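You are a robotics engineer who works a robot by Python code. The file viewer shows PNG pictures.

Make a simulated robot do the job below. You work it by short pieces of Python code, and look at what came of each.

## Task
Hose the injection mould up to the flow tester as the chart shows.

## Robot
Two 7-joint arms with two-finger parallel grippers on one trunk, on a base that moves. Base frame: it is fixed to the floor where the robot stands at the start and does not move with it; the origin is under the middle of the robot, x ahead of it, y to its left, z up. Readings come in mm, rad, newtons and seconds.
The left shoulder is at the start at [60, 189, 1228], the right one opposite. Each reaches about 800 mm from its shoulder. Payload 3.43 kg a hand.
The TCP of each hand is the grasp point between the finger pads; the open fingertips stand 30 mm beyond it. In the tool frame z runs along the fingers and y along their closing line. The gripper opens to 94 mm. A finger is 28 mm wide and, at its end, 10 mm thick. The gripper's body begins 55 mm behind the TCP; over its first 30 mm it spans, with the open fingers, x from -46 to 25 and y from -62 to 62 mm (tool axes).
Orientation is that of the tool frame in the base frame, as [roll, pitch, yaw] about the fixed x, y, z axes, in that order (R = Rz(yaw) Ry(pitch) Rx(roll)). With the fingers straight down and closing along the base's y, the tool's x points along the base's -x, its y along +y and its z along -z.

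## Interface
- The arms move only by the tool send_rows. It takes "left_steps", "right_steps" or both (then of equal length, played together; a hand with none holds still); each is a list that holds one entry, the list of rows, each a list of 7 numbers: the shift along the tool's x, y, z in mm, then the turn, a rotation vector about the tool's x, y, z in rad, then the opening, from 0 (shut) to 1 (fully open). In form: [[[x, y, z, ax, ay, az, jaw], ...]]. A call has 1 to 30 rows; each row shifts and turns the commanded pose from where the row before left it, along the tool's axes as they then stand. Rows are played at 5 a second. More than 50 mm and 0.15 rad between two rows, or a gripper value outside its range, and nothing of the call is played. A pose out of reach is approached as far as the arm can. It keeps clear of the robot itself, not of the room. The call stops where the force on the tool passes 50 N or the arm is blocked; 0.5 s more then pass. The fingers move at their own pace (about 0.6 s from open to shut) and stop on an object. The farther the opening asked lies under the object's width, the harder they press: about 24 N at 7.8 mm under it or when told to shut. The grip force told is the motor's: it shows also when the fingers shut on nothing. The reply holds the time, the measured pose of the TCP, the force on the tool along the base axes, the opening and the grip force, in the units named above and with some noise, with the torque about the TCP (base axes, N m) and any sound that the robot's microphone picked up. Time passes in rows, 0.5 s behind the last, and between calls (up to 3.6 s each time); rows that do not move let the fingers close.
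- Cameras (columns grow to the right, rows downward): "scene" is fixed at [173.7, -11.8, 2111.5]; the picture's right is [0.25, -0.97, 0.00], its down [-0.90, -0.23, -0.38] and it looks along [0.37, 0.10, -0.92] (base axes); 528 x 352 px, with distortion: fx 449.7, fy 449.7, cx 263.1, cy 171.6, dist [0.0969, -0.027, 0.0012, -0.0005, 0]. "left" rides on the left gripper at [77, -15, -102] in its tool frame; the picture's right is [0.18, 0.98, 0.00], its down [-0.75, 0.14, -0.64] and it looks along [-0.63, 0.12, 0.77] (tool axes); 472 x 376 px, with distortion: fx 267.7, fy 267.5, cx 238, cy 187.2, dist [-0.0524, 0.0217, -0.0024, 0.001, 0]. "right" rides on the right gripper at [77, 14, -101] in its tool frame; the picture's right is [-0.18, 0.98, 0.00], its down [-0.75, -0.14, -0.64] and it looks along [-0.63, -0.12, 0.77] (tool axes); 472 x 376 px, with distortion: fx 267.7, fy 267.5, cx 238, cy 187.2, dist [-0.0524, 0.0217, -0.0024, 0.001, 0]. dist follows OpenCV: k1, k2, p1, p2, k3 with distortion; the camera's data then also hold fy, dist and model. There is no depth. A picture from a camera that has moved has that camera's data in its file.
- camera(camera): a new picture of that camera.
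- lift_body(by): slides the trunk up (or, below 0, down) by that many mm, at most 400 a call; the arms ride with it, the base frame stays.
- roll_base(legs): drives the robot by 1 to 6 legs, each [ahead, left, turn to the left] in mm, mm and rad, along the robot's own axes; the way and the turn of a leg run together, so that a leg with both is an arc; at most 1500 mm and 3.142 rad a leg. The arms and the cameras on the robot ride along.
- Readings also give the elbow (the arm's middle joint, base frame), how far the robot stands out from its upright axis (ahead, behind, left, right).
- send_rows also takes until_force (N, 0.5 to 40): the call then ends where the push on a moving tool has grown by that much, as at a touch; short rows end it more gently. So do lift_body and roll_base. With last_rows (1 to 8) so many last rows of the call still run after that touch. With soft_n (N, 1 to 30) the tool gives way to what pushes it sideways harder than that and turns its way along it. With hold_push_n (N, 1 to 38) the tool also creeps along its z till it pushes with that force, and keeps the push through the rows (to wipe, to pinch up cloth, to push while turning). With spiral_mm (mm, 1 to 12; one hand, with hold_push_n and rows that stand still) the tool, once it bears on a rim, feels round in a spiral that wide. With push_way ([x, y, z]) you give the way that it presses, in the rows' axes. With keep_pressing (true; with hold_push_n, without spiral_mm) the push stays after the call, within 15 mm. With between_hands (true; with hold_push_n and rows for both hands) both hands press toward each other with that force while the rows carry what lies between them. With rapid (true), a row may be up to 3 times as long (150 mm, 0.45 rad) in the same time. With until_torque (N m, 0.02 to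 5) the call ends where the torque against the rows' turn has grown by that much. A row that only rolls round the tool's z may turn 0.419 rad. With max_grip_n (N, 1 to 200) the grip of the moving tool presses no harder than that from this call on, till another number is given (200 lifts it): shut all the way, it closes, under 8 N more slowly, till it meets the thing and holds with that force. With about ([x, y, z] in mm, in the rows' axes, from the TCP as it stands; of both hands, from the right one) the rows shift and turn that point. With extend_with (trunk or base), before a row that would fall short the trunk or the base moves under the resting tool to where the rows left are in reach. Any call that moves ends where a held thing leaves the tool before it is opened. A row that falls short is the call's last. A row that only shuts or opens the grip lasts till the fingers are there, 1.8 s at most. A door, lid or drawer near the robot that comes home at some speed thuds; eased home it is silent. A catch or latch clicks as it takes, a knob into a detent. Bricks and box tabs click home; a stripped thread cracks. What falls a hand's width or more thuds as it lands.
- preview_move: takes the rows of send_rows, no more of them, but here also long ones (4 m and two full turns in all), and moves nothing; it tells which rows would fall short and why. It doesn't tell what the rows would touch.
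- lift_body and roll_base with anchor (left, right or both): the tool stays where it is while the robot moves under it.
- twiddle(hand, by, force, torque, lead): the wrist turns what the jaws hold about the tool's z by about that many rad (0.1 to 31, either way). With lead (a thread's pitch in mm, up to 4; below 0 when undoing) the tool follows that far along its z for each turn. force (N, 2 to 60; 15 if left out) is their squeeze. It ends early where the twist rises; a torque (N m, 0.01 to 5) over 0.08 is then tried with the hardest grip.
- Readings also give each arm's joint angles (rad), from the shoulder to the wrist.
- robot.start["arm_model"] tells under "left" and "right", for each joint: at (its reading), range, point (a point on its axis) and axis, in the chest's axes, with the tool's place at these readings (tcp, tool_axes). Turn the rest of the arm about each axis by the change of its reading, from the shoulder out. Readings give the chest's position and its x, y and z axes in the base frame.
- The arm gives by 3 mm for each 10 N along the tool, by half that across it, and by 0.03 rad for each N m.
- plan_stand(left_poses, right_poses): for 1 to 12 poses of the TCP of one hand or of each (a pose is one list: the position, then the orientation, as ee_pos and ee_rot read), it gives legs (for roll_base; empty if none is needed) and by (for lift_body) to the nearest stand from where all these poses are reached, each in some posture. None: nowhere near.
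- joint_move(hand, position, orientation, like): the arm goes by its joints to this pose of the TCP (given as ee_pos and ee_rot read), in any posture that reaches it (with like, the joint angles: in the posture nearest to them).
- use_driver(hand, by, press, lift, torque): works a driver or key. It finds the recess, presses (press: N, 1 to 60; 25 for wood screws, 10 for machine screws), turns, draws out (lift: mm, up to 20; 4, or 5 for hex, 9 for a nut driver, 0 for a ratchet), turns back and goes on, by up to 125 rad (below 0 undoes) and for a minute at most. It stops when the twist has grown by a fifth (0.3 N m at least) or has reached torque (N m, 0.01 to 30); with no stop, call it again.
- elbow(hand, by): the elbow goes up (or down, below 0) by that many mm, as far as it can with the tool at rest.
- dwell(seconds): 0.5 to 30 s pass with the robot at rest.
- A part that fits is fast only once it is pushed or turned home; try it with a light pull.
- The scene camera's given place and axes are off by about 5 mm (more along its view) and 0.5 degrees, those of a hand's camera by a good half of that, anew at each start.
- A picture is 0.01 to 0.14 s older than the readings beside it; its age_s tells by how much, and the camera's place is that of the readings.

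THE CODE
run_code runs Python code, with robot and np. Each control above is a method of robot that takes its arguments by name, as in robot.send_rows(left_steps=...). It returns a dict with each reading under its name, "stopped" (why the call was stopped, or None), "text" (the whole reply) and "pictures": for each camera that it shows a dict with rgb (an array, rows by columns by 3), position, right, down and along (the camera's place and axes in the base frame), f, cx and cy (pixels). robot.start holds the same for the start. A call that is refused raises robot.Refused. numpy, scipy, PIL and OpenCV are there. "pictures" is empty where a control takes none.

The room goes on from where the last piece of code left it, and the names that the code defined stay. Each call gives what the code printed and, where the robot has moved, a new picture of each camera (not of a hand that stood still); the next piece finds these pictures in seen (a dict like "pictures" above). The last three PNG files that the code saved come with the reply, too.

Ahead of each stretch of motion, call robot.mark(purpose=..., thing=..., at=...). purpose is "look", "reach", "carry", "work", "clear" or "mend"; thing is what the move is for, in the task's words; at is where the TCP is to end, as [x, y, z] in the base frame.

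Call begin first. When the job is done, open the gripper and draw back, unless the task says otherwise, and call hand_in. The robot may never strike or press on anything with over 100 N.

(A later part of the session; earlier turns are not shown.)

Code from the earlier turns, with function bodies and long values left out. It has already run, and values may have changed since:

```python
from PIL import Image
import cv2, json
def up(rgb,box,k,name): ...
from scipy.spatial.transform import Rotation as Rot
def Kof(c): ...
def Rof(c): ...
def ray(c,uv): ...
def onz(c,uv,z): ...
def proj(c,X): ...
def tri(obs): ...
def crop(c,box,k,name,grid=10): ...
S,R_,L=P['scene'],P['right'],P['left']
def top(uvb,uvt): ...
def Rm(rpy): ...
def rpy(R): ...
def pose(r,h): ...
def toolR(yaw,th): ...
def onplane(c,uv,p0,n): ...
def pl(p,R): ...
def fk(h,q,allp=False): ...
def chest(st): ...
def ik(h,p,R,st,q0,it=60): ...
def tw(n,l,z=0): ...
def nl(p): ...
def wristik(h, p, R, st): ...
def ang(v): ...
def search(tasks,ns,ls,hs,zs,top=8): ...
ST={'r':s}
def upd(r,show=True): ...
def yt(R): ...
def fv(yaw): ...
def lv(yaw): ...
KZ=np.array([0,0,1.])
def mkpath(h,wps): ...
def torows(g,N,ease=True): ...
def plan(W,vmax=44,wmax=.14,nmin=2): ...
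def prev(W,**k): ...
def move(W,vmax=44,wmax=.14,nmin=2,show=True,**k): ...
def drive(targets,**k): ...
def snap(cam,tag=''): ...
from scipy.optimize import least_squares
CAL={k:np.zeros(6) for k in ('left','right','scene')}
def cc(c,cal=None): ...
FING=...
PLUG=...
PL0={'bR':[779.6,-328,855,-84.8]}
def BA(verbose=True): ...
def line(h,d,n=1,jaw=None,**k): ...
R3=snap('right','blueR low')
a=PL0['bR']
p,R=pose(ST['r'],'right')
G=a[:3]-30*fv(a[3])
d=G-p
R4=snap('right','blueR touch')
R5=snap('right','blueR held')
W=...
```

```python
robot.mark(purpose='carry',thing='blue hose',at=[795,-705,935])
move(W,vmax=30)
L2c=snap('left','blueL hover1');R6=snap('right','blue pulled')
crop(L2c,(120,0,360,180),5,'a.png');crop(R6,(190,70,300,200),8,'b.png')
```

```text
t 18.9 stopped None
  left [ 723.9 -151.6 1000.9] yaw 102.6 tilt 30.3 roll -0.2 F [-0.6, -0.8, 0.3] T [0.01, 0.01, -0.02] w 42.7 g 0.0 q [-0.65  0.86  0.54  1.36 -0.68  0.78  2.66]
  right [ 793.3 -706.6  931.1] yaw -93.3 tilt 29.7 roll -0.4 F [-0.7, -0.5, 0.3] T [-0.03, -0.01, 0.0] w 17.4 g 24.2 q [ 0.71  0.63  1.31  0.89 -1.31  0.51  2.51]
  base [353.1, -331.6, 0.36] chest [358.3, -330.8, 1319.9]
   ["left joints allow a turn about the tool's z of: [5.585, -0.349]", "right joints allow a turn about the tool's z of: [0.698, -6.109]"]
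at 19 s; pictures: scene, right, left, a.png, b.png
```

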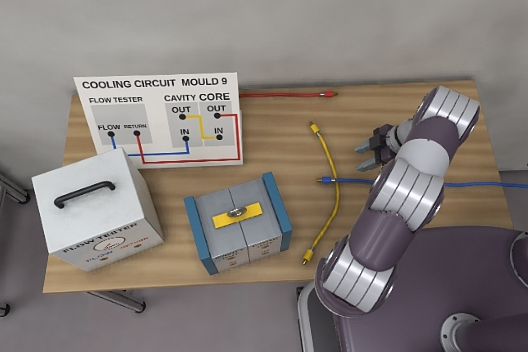

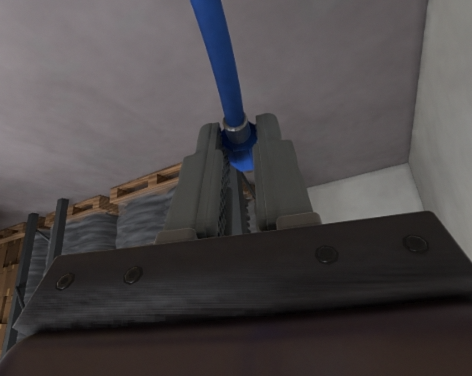

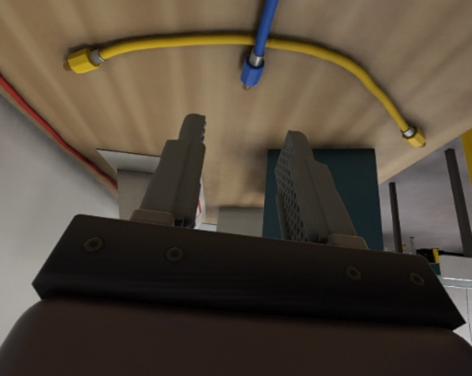

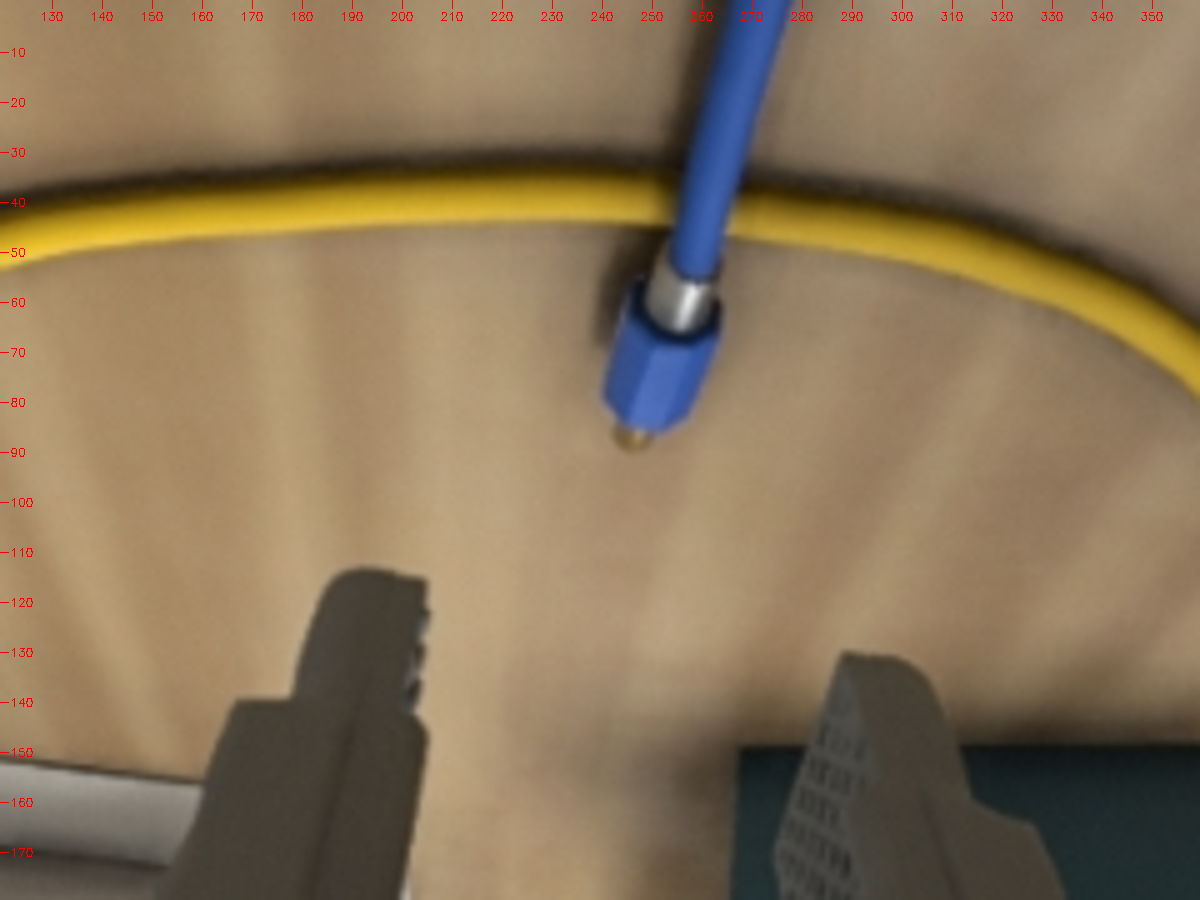

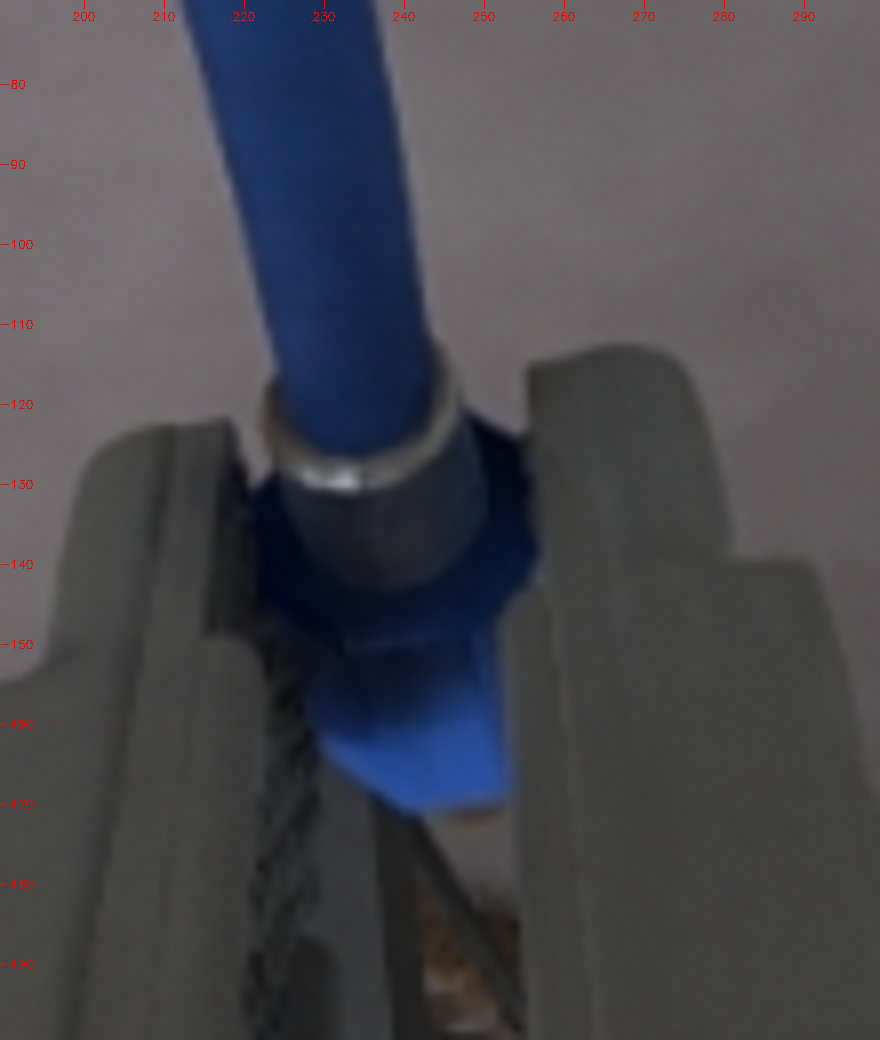

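```python
S2=snap('scene','blue pulled')
crop(L2c,(225,35,285,100),16,'a.png',5);crop(S2,(290,110,370,275),7,'b.png')
FING+=[(L2c,42.7,1,-1,(205,115.5)),(L2c,42.7,1,1,(288,130)),(L2c,42.7,-1,1,(274.5,170.3)),(R6,17.4,1,1,(255.3,115)),(R6,17.4,1,-1,(218.3,121.7))]
```

```text
at 19 s; pictures: a.png, b.png
```

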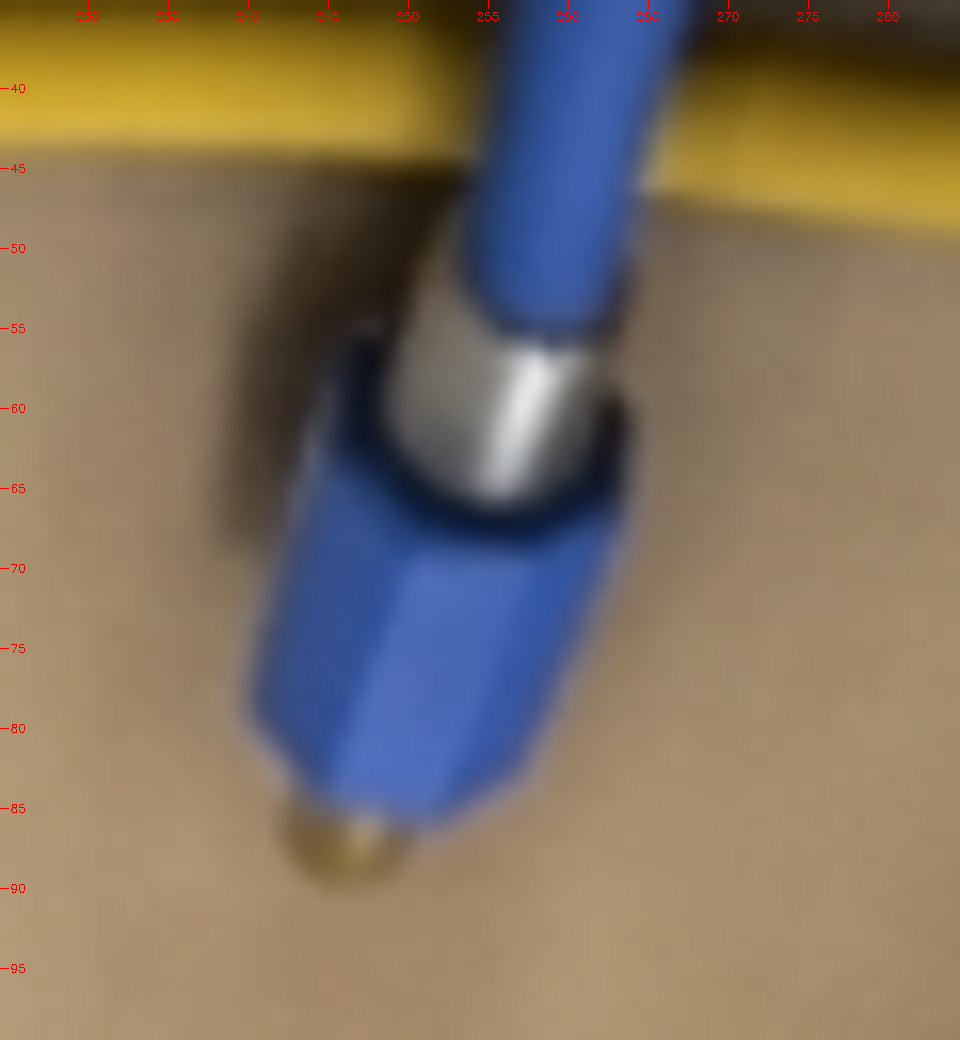

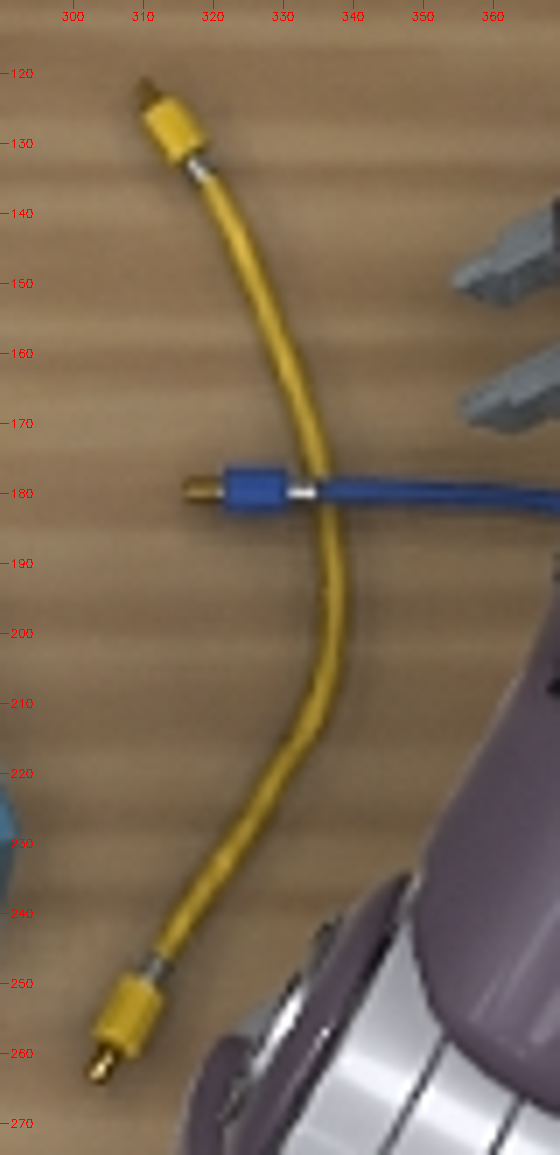

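```python
def plugR(yaw,pitch,roll=0): return Rot.from_euler('ZYX',[yaw,-pitch,roll],degrees=True).as_matrix()
def fitplug(obs,x0,prior=None):
    C=[(cc(c),np.array(q,float),np.array(uv,float),.6 if c['cam']=='scene' else .5) for c,q,uv in obs]
    def res(x):
        R=plugR(x[3],x[4]);o=[(proj(c,x[:3]+R@q)-uv)/sg for c,q,uv,sg in C]
        if prior: o.append(prior(x))
        return np.concatenate(o)
    so=least_squares(res,np.array(x0,float));sd=np.sqrt(np.diag(np.linalg.pinv(so.jac.T@so.jac)))
    print('plug',so.x,'sd',sd,'res',np.round(so.fun,1));return so.x
def wire(c,x,box,k,name,roll=0,extra=[]):
    crop(c,box,k,name,10);im=np.array(Image.open(name)).copy();C=cc(c);R=plugR(x[3],x[4],roll)
    def px(q): u=(proj(C,x[:3]+R@np.array(q,float))-box[:2]+.5)*k;return tuple(int(v) for v in u)
    an=np.radians(22.5+45*np.arange(9));r=10/np.cos(np.radians(22.5))
    for i in range(8):
        a=(r*np.cos(an[i]),r*np.sin(an[i]));b=(r*np.cos(an[i+1]),r*np.sin(an[i+1]))
        for f in (0,-26): cv2.line(im,px((f,)+a),px((f,)+b),(0,255,0),1)
        if a[1]>0: cv2.line(im,px((0,)+a),px((-26,)+a),(0,255,0),1)
    for f,r in ((16,4.2),(-38,6.5)):
        for t in np.arange(0,6.3,.3): cv2.circle(im,px((f,r*np.cos(t),r*np.sin(t))),1,(255,0,255),-1)
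    Image.fromarray(im).save(name)
PT=BA(False);print(CAL)
obs=[(L2c,(-26,0,10),(254.3,68.8)),(L2c,(0,0,10),(248.5,85.8)),(S2,(16,0,0),(315.8,179.5)),(S2,(0,0,0),(321.3,179.5)),(S2,(-26,0,0),(330.6,179.6)),(S2,(-38,0,0),(334.8,179.7)),(L2c,(-38,0,6.5),(258.6,56.3)),(L2c,(15,0,4),(246,89.7))]
xb=fitplug(obs,[700,-60,850,105,-5],lambda x:np.array([(x[2]-850)/.7]))
wire(L2c,xb,(225,35,285,100),16,'a.png')
wire(R4,np.r_[PL0['bR'],0],(190,70,300,200),8,'b.png');print(PL0['bR'])
```

```text
{'left': array([-1.16, -0.94, -0.63,  0.  ,  0.  ,  0.  ]), 'right': array([-1.57,  0.99,  3.79,  0.  , -0.  ,  0.  ]), 'scene': array([-1.36,  0.69,  9.11,  0.  , -0.  , -0.  ])}
plug [692.24 -56.9  849.62 100.65  -3.55] sd [0.34 0.58 0.51 0.66 0.78] res [ 0.8 -0.2  0.1  0.1  0.7 -0.8  0.6 -0.5 -0.2 -0.1 -0.4 -0.  -0.6  0.3  0.   0.2 -0.5]
[ 785.22 -328.43  850.52  -85.77]
at 19 s; pictures: a.png, b.png
```

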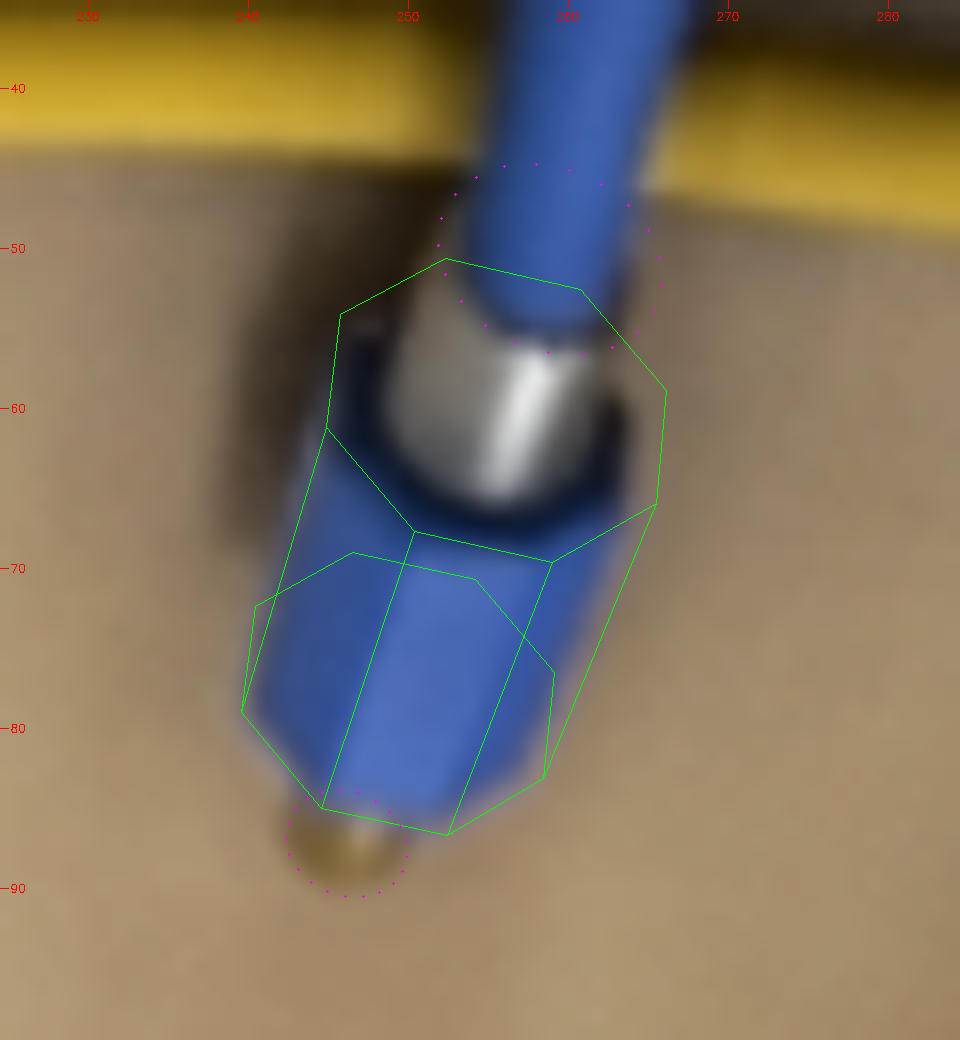

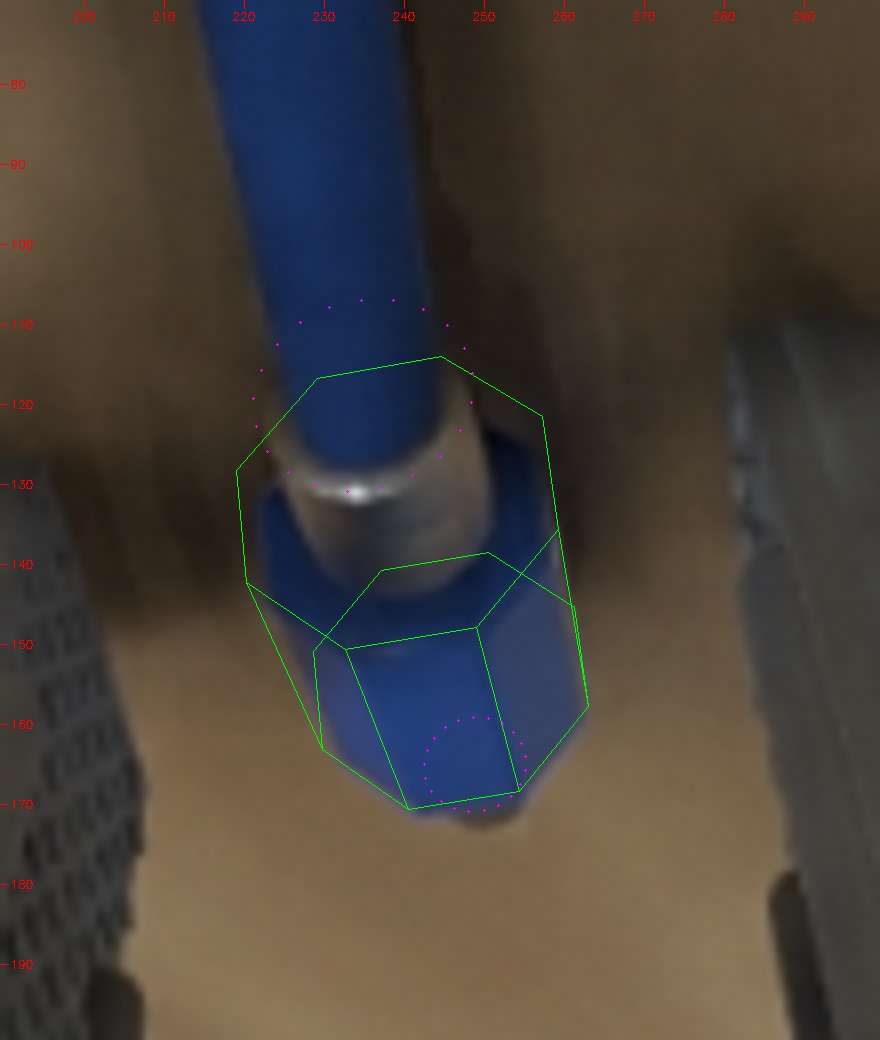

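```python
AP=9.24
for k in PLUG: PLUG[k]=[(c,(q[0],q[1],AP if q[2]==10 else q[2]),uv) for c,q,uv in PLUG[k]]
def wire(c,x,box,k,name,roll=0,R=None):
    crop(c,box,k,name,10);im=np.array(Image.open(name)).copy();C=cc(c)
    if R is None:R=plugR(x[3],x[4],roll)
    def px(q): u=(proj(C,x[:3]+R@np.array(q,float))-box[:2]+.5)*k;return tuple(int(v) for v in u)
    an=np.radians(22.5+45*np.arange(9));r=10
    for i in range(8):
        a=(r*np.cos(an[i]),r*np.sin(an[i]));b=(r*np.cos(an[i+1]),r*np.sin(an[i+1]))
        for f in (0,-26): cv2.line(im,px((f,)+a),px((f,)+b),(0,255,0),1)
        if a[1]>0: cv2.line(im,px((0,)+a),px((-26,)+a),(0,255,0),1)
    for f,r in ((16,4.2),(-38,6.0)):
        for t in np.arange(0,6.3,.3): cv2.circle(im,px((f,r*np.cos(t),r*np.sin(t))),1,(255,0,255),-1)
    Image.fromarray(im).save(name)
PT=BA(False);print(PL0)
obs=[(c,(q[0],q[1],AP if q[2]==10 else q[2]),uv) for c,q,uv in obs]
xb=fitplug(obs,xb,lambda x:np.array([(x[2]-850.5)/.7]))
yw=xb[3];G=xb[:3]-28.5*fv(yw);G[2]=874.5
robot.mark(purpose='reach',thing='blue hose, left plug',at=[float(x) for x in G])
move({'left':[(G+KZ*50-12*fv(yw),yw,27,.42),(G+KZ*14,yw,26.5,.42)]},vmax=32)
L3c=snap('left','blueL low')
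wire(L3c,xb,(190,50,300,180),8,'a.png')
```

```text
{'bR': array([ 785.19, -328.52,  851.26,  -85.78])}
plug [692.25 -56.96 850.1  100.67  -3.6 ] sd [0.34 0.58 0.51 0.66 0.78] res [ 0.9 -0.9  0.2 -0.5  0.8 -0.9  0.6 -0.5 -0.2 -0.1 -0.4 -0.1 -0.7  1.  -0.   0.7 -0.6]
t 20.7 stopped None
  left [697.3 -85.2 885.2] yaw 101.1 tilt 26.6 roll 0.5 F [-0.4, 0.1, 0.0] T [0.01, -0.04, 0.01] w 39.9 g 0.2 q [-0.47  1.11  0.63  1.23 -0.98  0.54  2.82]
  right [ 793.6 -706.4  930.8] yaw -93.3 tilt 29.7 roll -0.4 F [-0.6, 0.6, -0.4] T [0.0, -0.03, 0.01] w 17.4 g 24.6 q [ 0.71  0.65  1.3   0.9  -1.33  0.51  2.53]
  base [353.1, -331.6, 0.36] chest [356.8, -330.8, 1322.9]
   ["left joints allow a turn about the tool's z of: [5.934, -0.349]"]
at 21 s; pictures: scene, left, a.png
```

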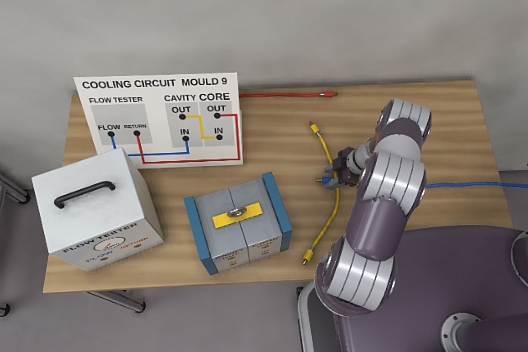

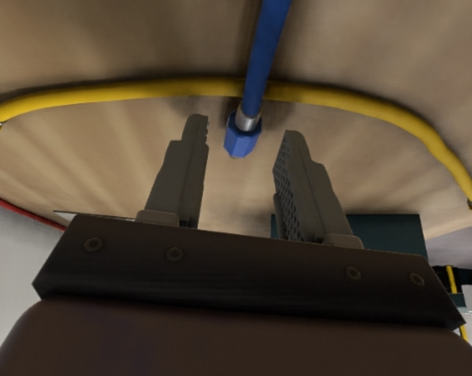

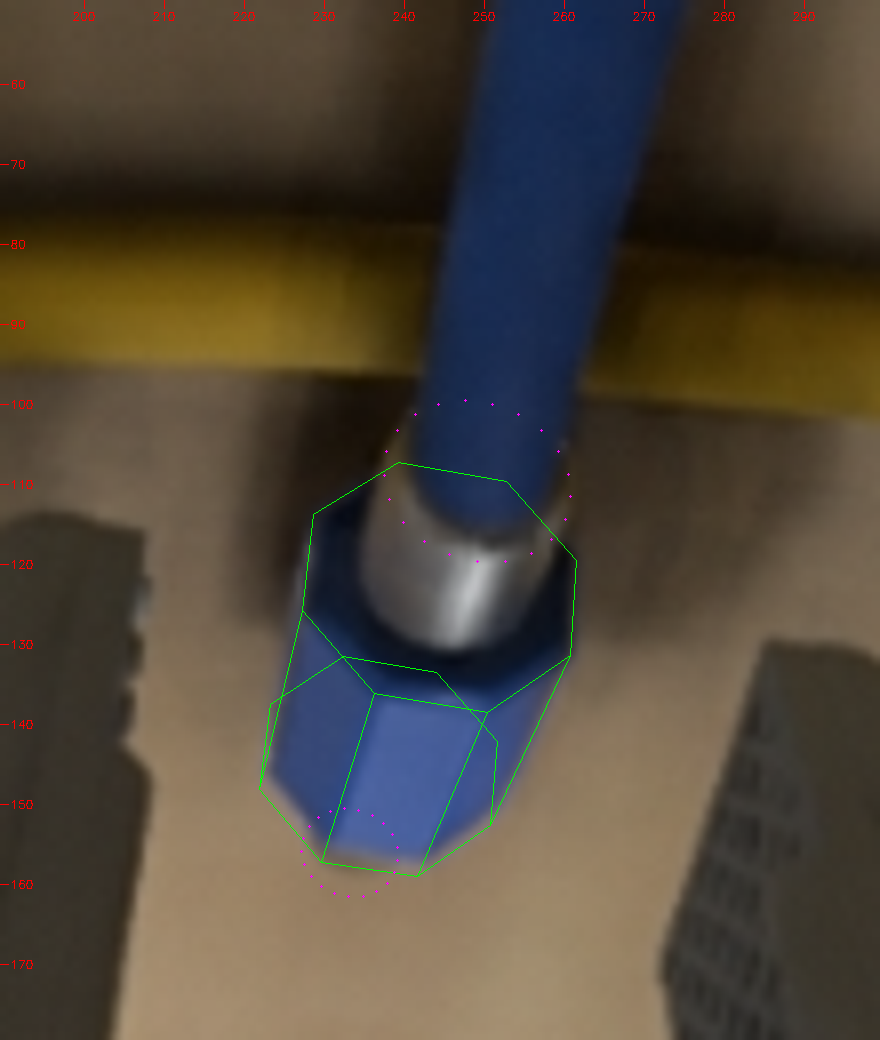

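```python
obs=obs[:7]+[(L3c,(-26,0,AP),(243.6,135.6)),(L3c,(0,0,AP),(236.5,156.4)),(L3c,(-38,0,6),(249.2,118))]
obs[6]=(L2c,(-38,0,6),obs[6][2])
xb=fitplug(obs,xb,lambda x:np.array([(x[2]-850.5)/1.5]))
wire(L3c,xb,(210,80,280,170),11,'a.png')
```

```text
plug [691.72 -55.96 848.52 100.66  -3.48] sd [0.31 0.65 0.5  0.51 0.64] res [ 1.3 -1.8  0.6 -1.4  0.1 -0.4 -0.1 -0.1 -0.9  0.3 -1.1  0.4 -0.2 -0.7  0.5  0.8 -0.7  1.  -0.8  0.7 -1.3]
at 21 s; pictures: a.png
```

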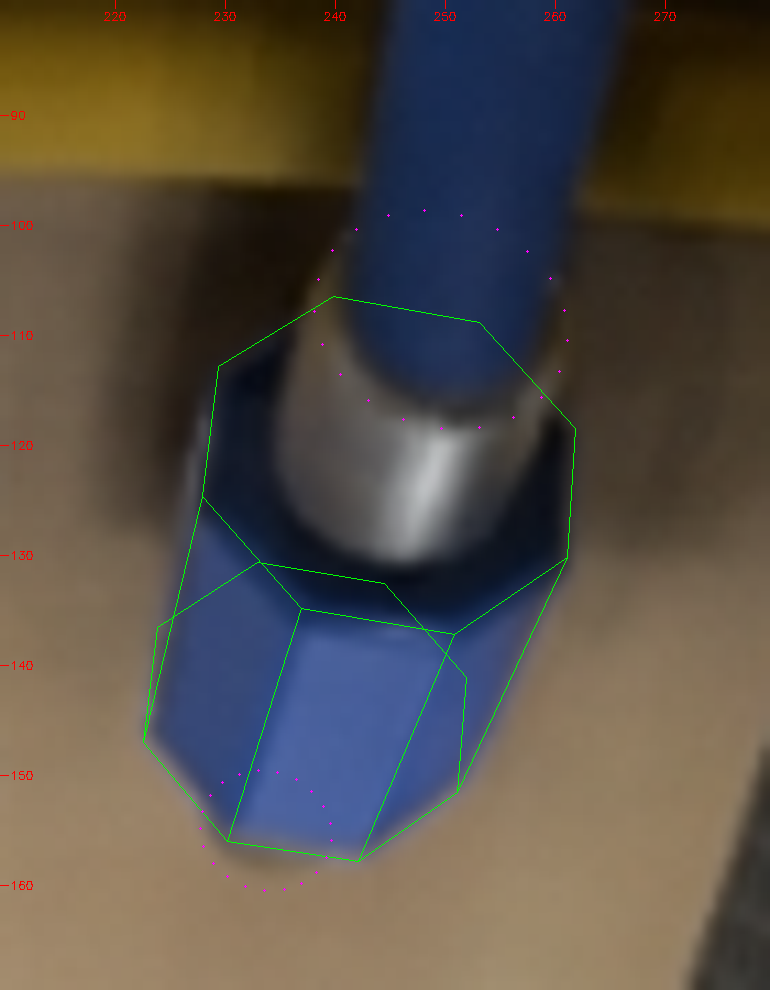

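```python
p,R=pose(ST['r'],'left');G=xb[:3]-28.5*fv(xb[3]);G[2]=874.6;print(G-p)
r=line('left',G-p,n=3,until_force=3)
L4c=snap('left','blueL touch')
r=line('left',(0,0,0),n=2,jaw=0.0)
L5c=snap('left','blueL held')
wire(L4c,xb,(200,90,290,190),10,'a.png');crop(L5c,(200,90,290,190),10,'b.png')
```

```text
[ -0.3    1.23 -10.6 ]
t 21.7 stopped None
  left [696.5 -83.1 876.3] yaw 101.0 tilt 26.6 roll 0.4 F [0.0, -0.6, -0.1] T [-0.01, 0.01, 0.01] w 39.9 g 0.3 q [-0.47  1.14  0.64  1.2  -0.98  0.54  2.82]
  right [ 793.5 -706.3  930.9] yaw -93.3 tilt 29.7 roll -0.4 F [0.6, 0.5, -0.6] T [0.02, -0.01, 0.01] w 17.4 g 24.0 q [ 0.71  0.65  1.3   0.9  -1.33  0.51  2.53]
  base [353.1, -331.6, 0.36] chest [356.7, -330.7, 1322.9]
   ["left joints allow a turn about the tool's z of: [5.934, -0.349]"]
t 22.4 stopped None
  left [696.4 -82.8 876. ] yaw 101.1 tilt 26.8 roll -0.1 F [0.4, -0.7, 0.3] T [0.01, -0.02, 0.02] w 17.7 g 24.0 q [-0.47  1.14  0.65  1.2  -1.    0.53  2.84]
  right [ 793.5 -706.3  930.9] yaw -93.3 tilt 29.7 roll -0.4 F [0.0, -0.2, -0.1] T [-0.02, 0.04, 0.02] w 17.4 g 24.6 q [ 0.71  0.65  1.3   0.9  -1.33  0.51  2.53]
  base [353.1, -331.6, 0.36] chest [356.7, -330.7, 1322.9]
   ["left joints allow a turn about the tool's z of: [5.934, -0.349]"]
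at 22 s; pictures: scene, left, a.png, b.png
```

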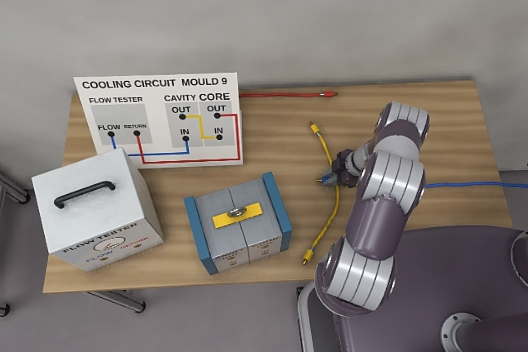

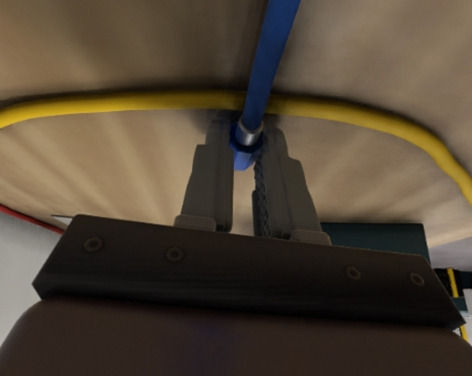

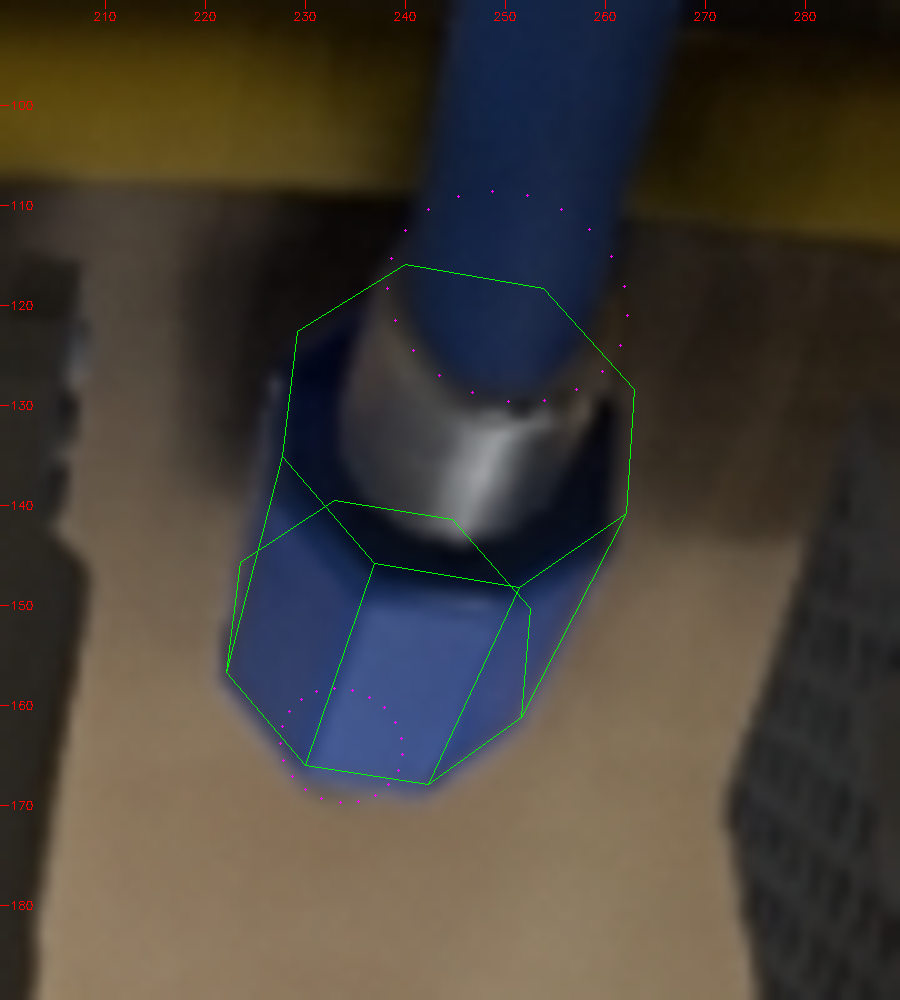

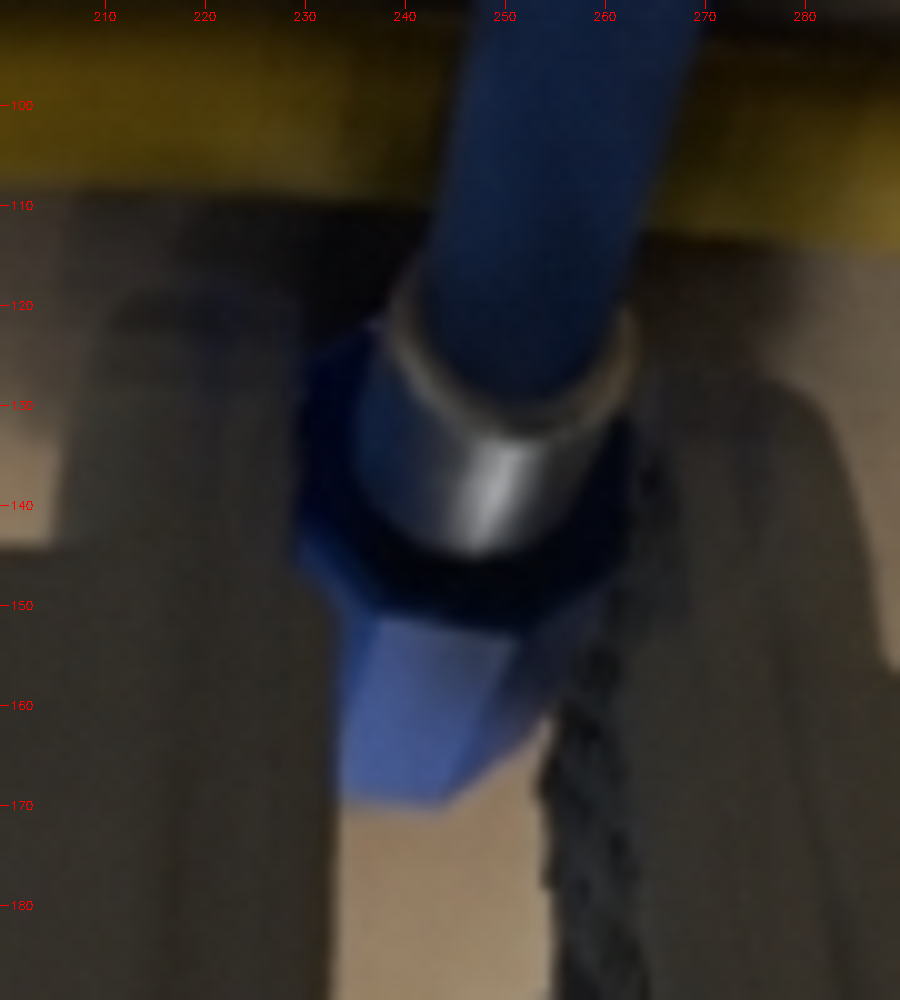

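```python
PT=BA()
yM=32.7;yT=36.4
PORT={'FLOW':np.array([308,458,903.]),'RET':np.array([362,386.5,903.]),'coreIN':PT['coreIN'],'coreOUT':PT['coreOUT']}
PORT['cavIN']=onplane(cc(S),(232.5,264.2),PT['coreIN'],fv(yM));PORT['cavIN']=onz(cc(S),(232.5,264.2),PT['coreIN'][2]);PORT['cavOUT']=onz(cc(S),(230.3,257.7),PT['coreOUT'][2])
print(PORT)
def at(k,back,y): return PORT[k]-(30+back)*fv(y)+23.5*KZ
T=[('left',at('FLOW',0,yT),toolR(yT,30)),('left',at('FLOW',100,yT),toolR(yT,30)),('right',at('cavIN',0,yM),toolR(yM,30)),('right',at('cavIN',100,yM),toolR(yM,30))]
for z in (1230,1320):
    res=search(T,range(-150,101,50),range(-50,201,50),(0,8,16),(z,),5)
b=tw(-30,60)
for t in T: print(np.round(wristik(*t,(b[0],b[1],30,1320)),2))
```

```text
left [-1.16 -0.92 -0.63] [0.06 0.06 0.02]
right [-1.54  0.93  3.77] [ 0.17 -0.    0.03]
scene [-1.36  0.68  9.06] [ 0.08 -0.05 -0.27]
finger [13.85 29.26  2.89] [ 0.5  0.5  0.1 -1.   0.7 -0.2  1.3  0.6  0.5 -0.   0.5 -0.  -0.5  0.4 -0.8  0.5 -0.7  0.7  0.4 -0.5  0.8 -0.7  0.6 -0.7 -1.2 -0.1 -2.4 -0.2]
FLOW [308.32 458.15 906.32] sd [ 2.04  2.11 10.43] [-0.  -0.1 -0.  -0.1]
RET [361.95 386.71 903.05] sd [1.87 1.23 5.69] [0.  0.1 0.  0.1]
coreIN [427.67  51.32 892.42] sd [1.95 1.8  3.52] [-0.2  0.1 -0.1  0.1]
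coreOUT [428.78  52.47 966.42] sd [1.78 1.68 2.47] [-0.7  0.5 -0.3  0.4]
ytip [416.58 -62.83 852.13] sd [2.86 1.3  6.12] [ 0. -0.  0. -0.]
tester bl [271.35 506.41 856.93] sd [ 1.8   5.23 18.59] [ 0.1 -0.2  0.  -0.2]
tester br [398.94 336.29 849.76] sd [1.9  1.43 5.24] [-0.1 -0.5 -0.1 -0.4]
seam bottom [401.13  87.73 848.43] sd [1.78 2.14 4.12] [ 0.6 -0.6  0.2 -0.5]
bRtip [ 784.02 -345.45  857.09] sd [ 7.01  1.74 16.27] [-0.  -0.2 -0.  -0.2]
bLtip [548.96 328.75 856.99] sd [ 6.03  7.15 21.26] [-0.1  0.9  0.2  0.8]
rtip [993.23 -46.17 853.11] sd [8.49 2.97 9.46] [0.1 0.3 0.2 0.2]
bR [ 785.19 -328.52  851.26  -85.78] sd [0.38 0.92 0.95 0.95] [ 0.1 -0.3  0.6 -0.4  0.2  0.3 -0.2  0.5  0.6 -0.  -1.2  0.5  0.8  1.8  0.2  1.5 -1.7 -1.4 -0.6 -1.1]
{'FLOW': array([308., 458., 903.]), 'RET': array([362. , 386.5, 903. ]), 'coreIN': array([427.67,  51.32, 892.42]), 'coreOUT': array([428.78,  52.47, 966.42]), 'cavIN': array([376.95, 127.16, 892.42]), 'cavOUT': array([378.9 , 128.62, 966.42])}
0.91 (-150, -50, 0, 1230, array([1.02, 0.91, 0.91, 0.92]))
0.84 (-150, -50, 8, 1230, array([0.95, 0.96, 1.03, 0.84]))
0.84 (-150, 0, 0, 1230, array([1.03, 0.87, 1.04, 0.84]))
0.81 (-100, -50, 0, 1230, array([1.04, 0.81, 1.05, 0.81]))
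0.8 (-150, 50, 0, 1230, array([1.06, 0.84, 1.05, 0.8 ]))
1.01 (-150, -50, 0, 1320, array([1.04, 1.03, 1.01, 1.03]))
0.98 (-150, 0, 0, 1320, array([1.05, 0.98, 1.03, 0.98]))
0.96 (-150, -50, 8, 1320, array([0.96, 1.04, 1.04, 0.98]))
0.93 (-100, -50, 0, 1320, array([1.04, 0.93, 1.03, 0.93]))
0.92 (-150, 50, 0, 1320, array([1.03, 0.96, 1.03, 0.92]))
[  1.    -0.08 322.07   0.96   0.62   1.56   2.95   0.53]
[  0.79  -0.16 224.65   0.86   0.82   1.77   2.96   0.83]
[  0.82   0.18 218.42   0.9    0.84   1.75  -3.05   0.86]
[  0.51   0.3  120.15   0.83   1.15   1.79  -3.     1.13]
at 22 s; pictures: none, as the robot has not moved
```

```python
def r2w(p,st=None):
    x,y,h=st if st is not None else ST['r']['robot x, y, heading'];return Rot.from_euler('z',h).apply(np.array(p,float))+[x,y,0]
def w2r(p,st=None):
    x,y,h=st if st is not None else ST['r']['robot x, y, heading'];return Rot.from_euler('z',-h).apply(np.array(p,float)-[x,y,0])
def HD(): return np.degrees(ST['r']['robot x, y, heading'][2])
stB=(-110,-10,np.radians(25))
print(w2r(at('FLOW',0,yT),stB),w2r(at('cavIN',0,yM),stB))
hd=HD()
W={'left':[((705,-95,960),95,25,0),(r2w((420,140,1080)),hd+45,12,0),(r2w((430,160,1140)),hd+5,20,0)],
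   'right':[((790,-640,1000),-85,26,0),(r2w((410,-280,1090)),hd-45,12,0),(r2w((420,-190,1140)),hd+3,20,0)]}
prev(W)
W2={'left':W['left']+[(r2w(w2r(at('FLOW',100,yT),stB)),hd+yT-25,30,0),(r2w(w2r(at('FLOW',0,yT),stB)),hd+yT-25,30,0)],
    'right':W['right']+[(r2w(w2r(at('cavIN',100,yM),stB)),hd+yM-25,30,0),(r2w(w2r(at('cavIN',0,yM),stB)),hd+yM-25,30,0)]}
r=prev(W2);print(r.keys())
```

```text
[547.21 241.57 926.5 ] [469.56 -85.51 915.92]
20 rows; every row is in reach
38 rows; every row is in reach
dict_keys(['stopped', 'text', 'every row is in reach', 'pictures'])
at 22 s; pictures: scene
```

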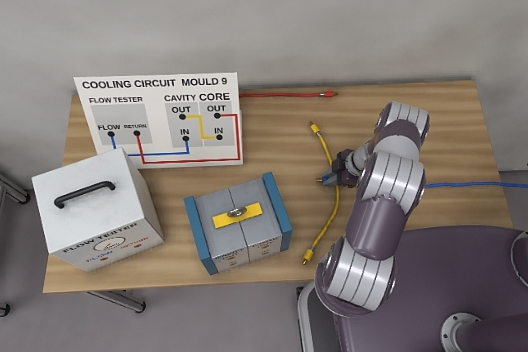

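```python
robot.mark(purpose='carry',thing='blue hose',at=[float(x) for x in at('FLOW',100,yT)])
move(W)
L6=snap('left','blue carried');R7=snap('right','blue carried')
```

```text
t 27.7 stopped None
  left [ 700.6  -26.8 1141.1] yaw 25.7 tilt 19.5 roll -0.2 F [-0.6, 0.4, -0.6] T [0.02, -0.05, 0.03] w 17.7 g 23.8 q [-0.11  0.25  0.46  2.05 -1.04  0.07  1.23]
  right [ 812.7 -360.5 1139.9] yaw 23.8 tilt 20.1 roll 0.0 F [1.3, 0.2, -0.8] T [0.0, -0.06, -0.02] w 17.1 g 24.2 q [ 0.02  0.24  0.45  2.12 -0.9  -0.03  0.83]
  base [353.1, -331.6, 0.36] chest [355.4, -328.3, 1323.8]
   ["left joints allow a turn about the tool's z of: [5.236, -2.618]", "right joints allow a turn about the tool's z of: [2.967, -5.76]"]
at 28 s; pictures: scene, right, left
```

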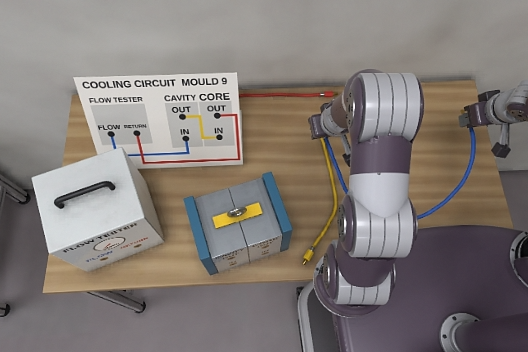

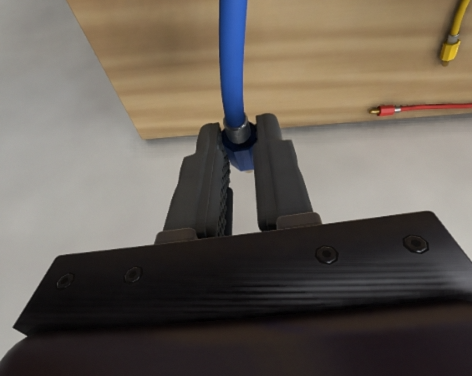

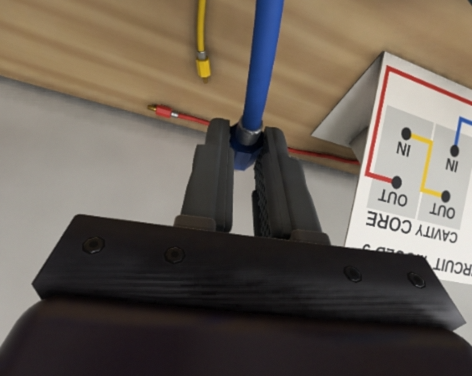

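```python
b=tw(-30,-350)
drive([(b[0],b[1],21),(-110,-10,25)])
L7=snap('left','blue front');R8=snap('right','blue front');S3=snap('scene','blue front')
def mont(cs,box,k,name):
    ims=[]
    for c in cs:
        crop(c,box,k,'tmp.jpg');ims.append(np.array(Image.open('tmp.jpg')))
    Image.fromarray(np.hstack(ims)).save(name)
mont([L5c,L7,R5,R8],(215,105,275,185),6,'a.png')
```

```text
legs [[-265.44, 88.2, 0.01], [-38.75, 378.8, 0.07]]
t 32.2 stopped None
  left [ 217.6  320.  1141.9] yaw 30.1 tilt 19.5 roll -0.2 F [-0.1, 0.5, -1.5] T [0.0, 0.0, 0.01] w 17.7 g 24.4 q [-0.11  0.25  0.46  2.05 -1.04  0.07  1.23]
  right [ 353.    -2.1 1140.6] yaw 28.1 tilt 20.1 roll -0.1 F [-0.9, -0.1, 0.2] T [0.0, -0.03, -0.01] w 17.1 g 24.0 q [ 0.01  0.23  0.46  2.12 -0.9  -0.03  0.83]
  base [-106.7, -7.1, 0.433] chest [-103.9, -6.3, 1322.9]
at 32 s; pictures: scene, right, left, a.png
```

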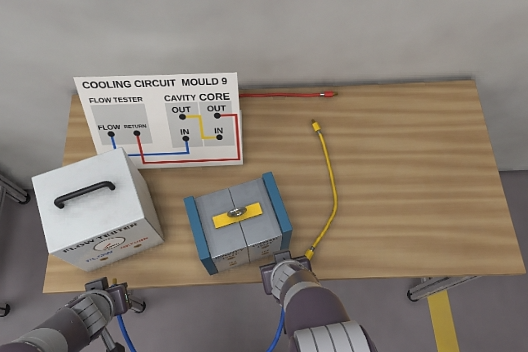

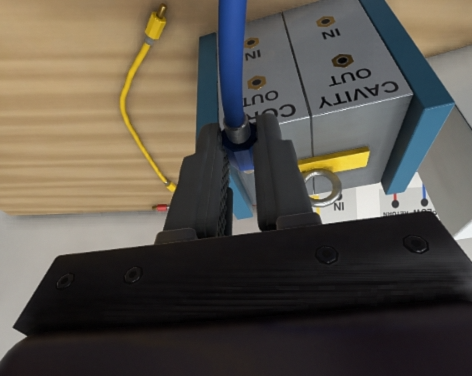

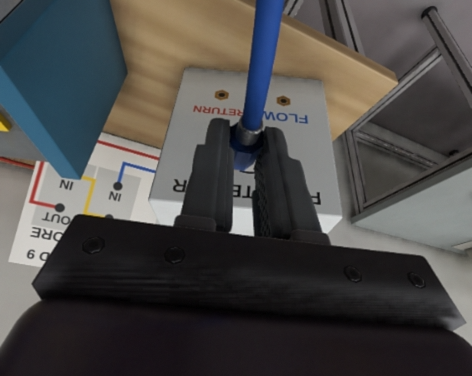

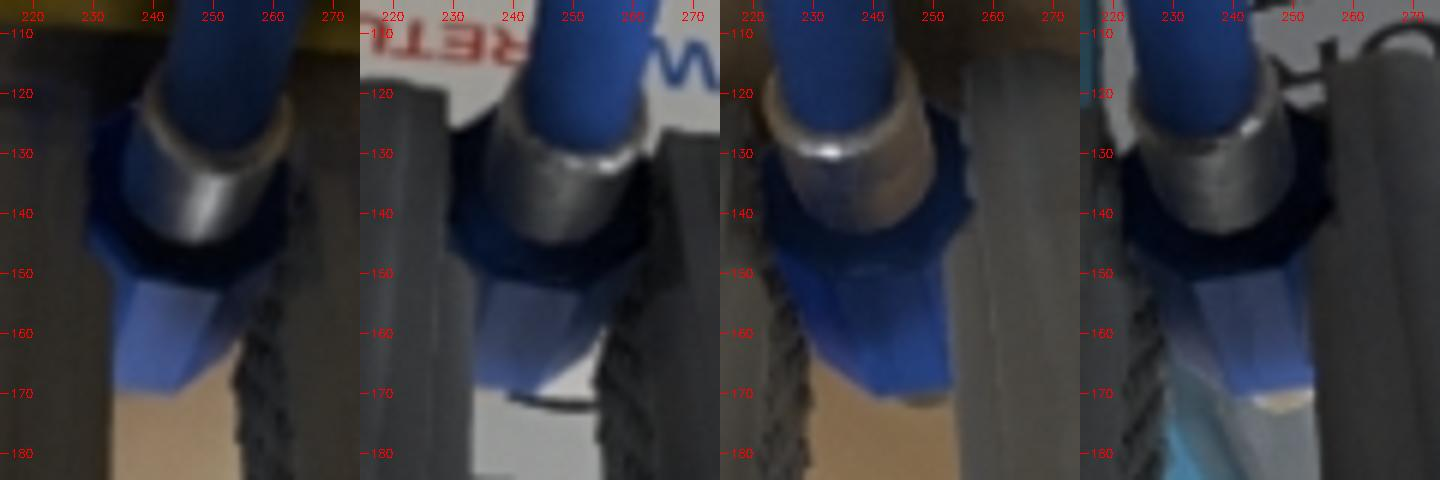

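```python
crop(R8,(230,0,420,130),7,'a.png');crop(L7,(170,55,350,135),7,'b.png')
```

```text
at 32 s; pictures: a.png, b.png
```

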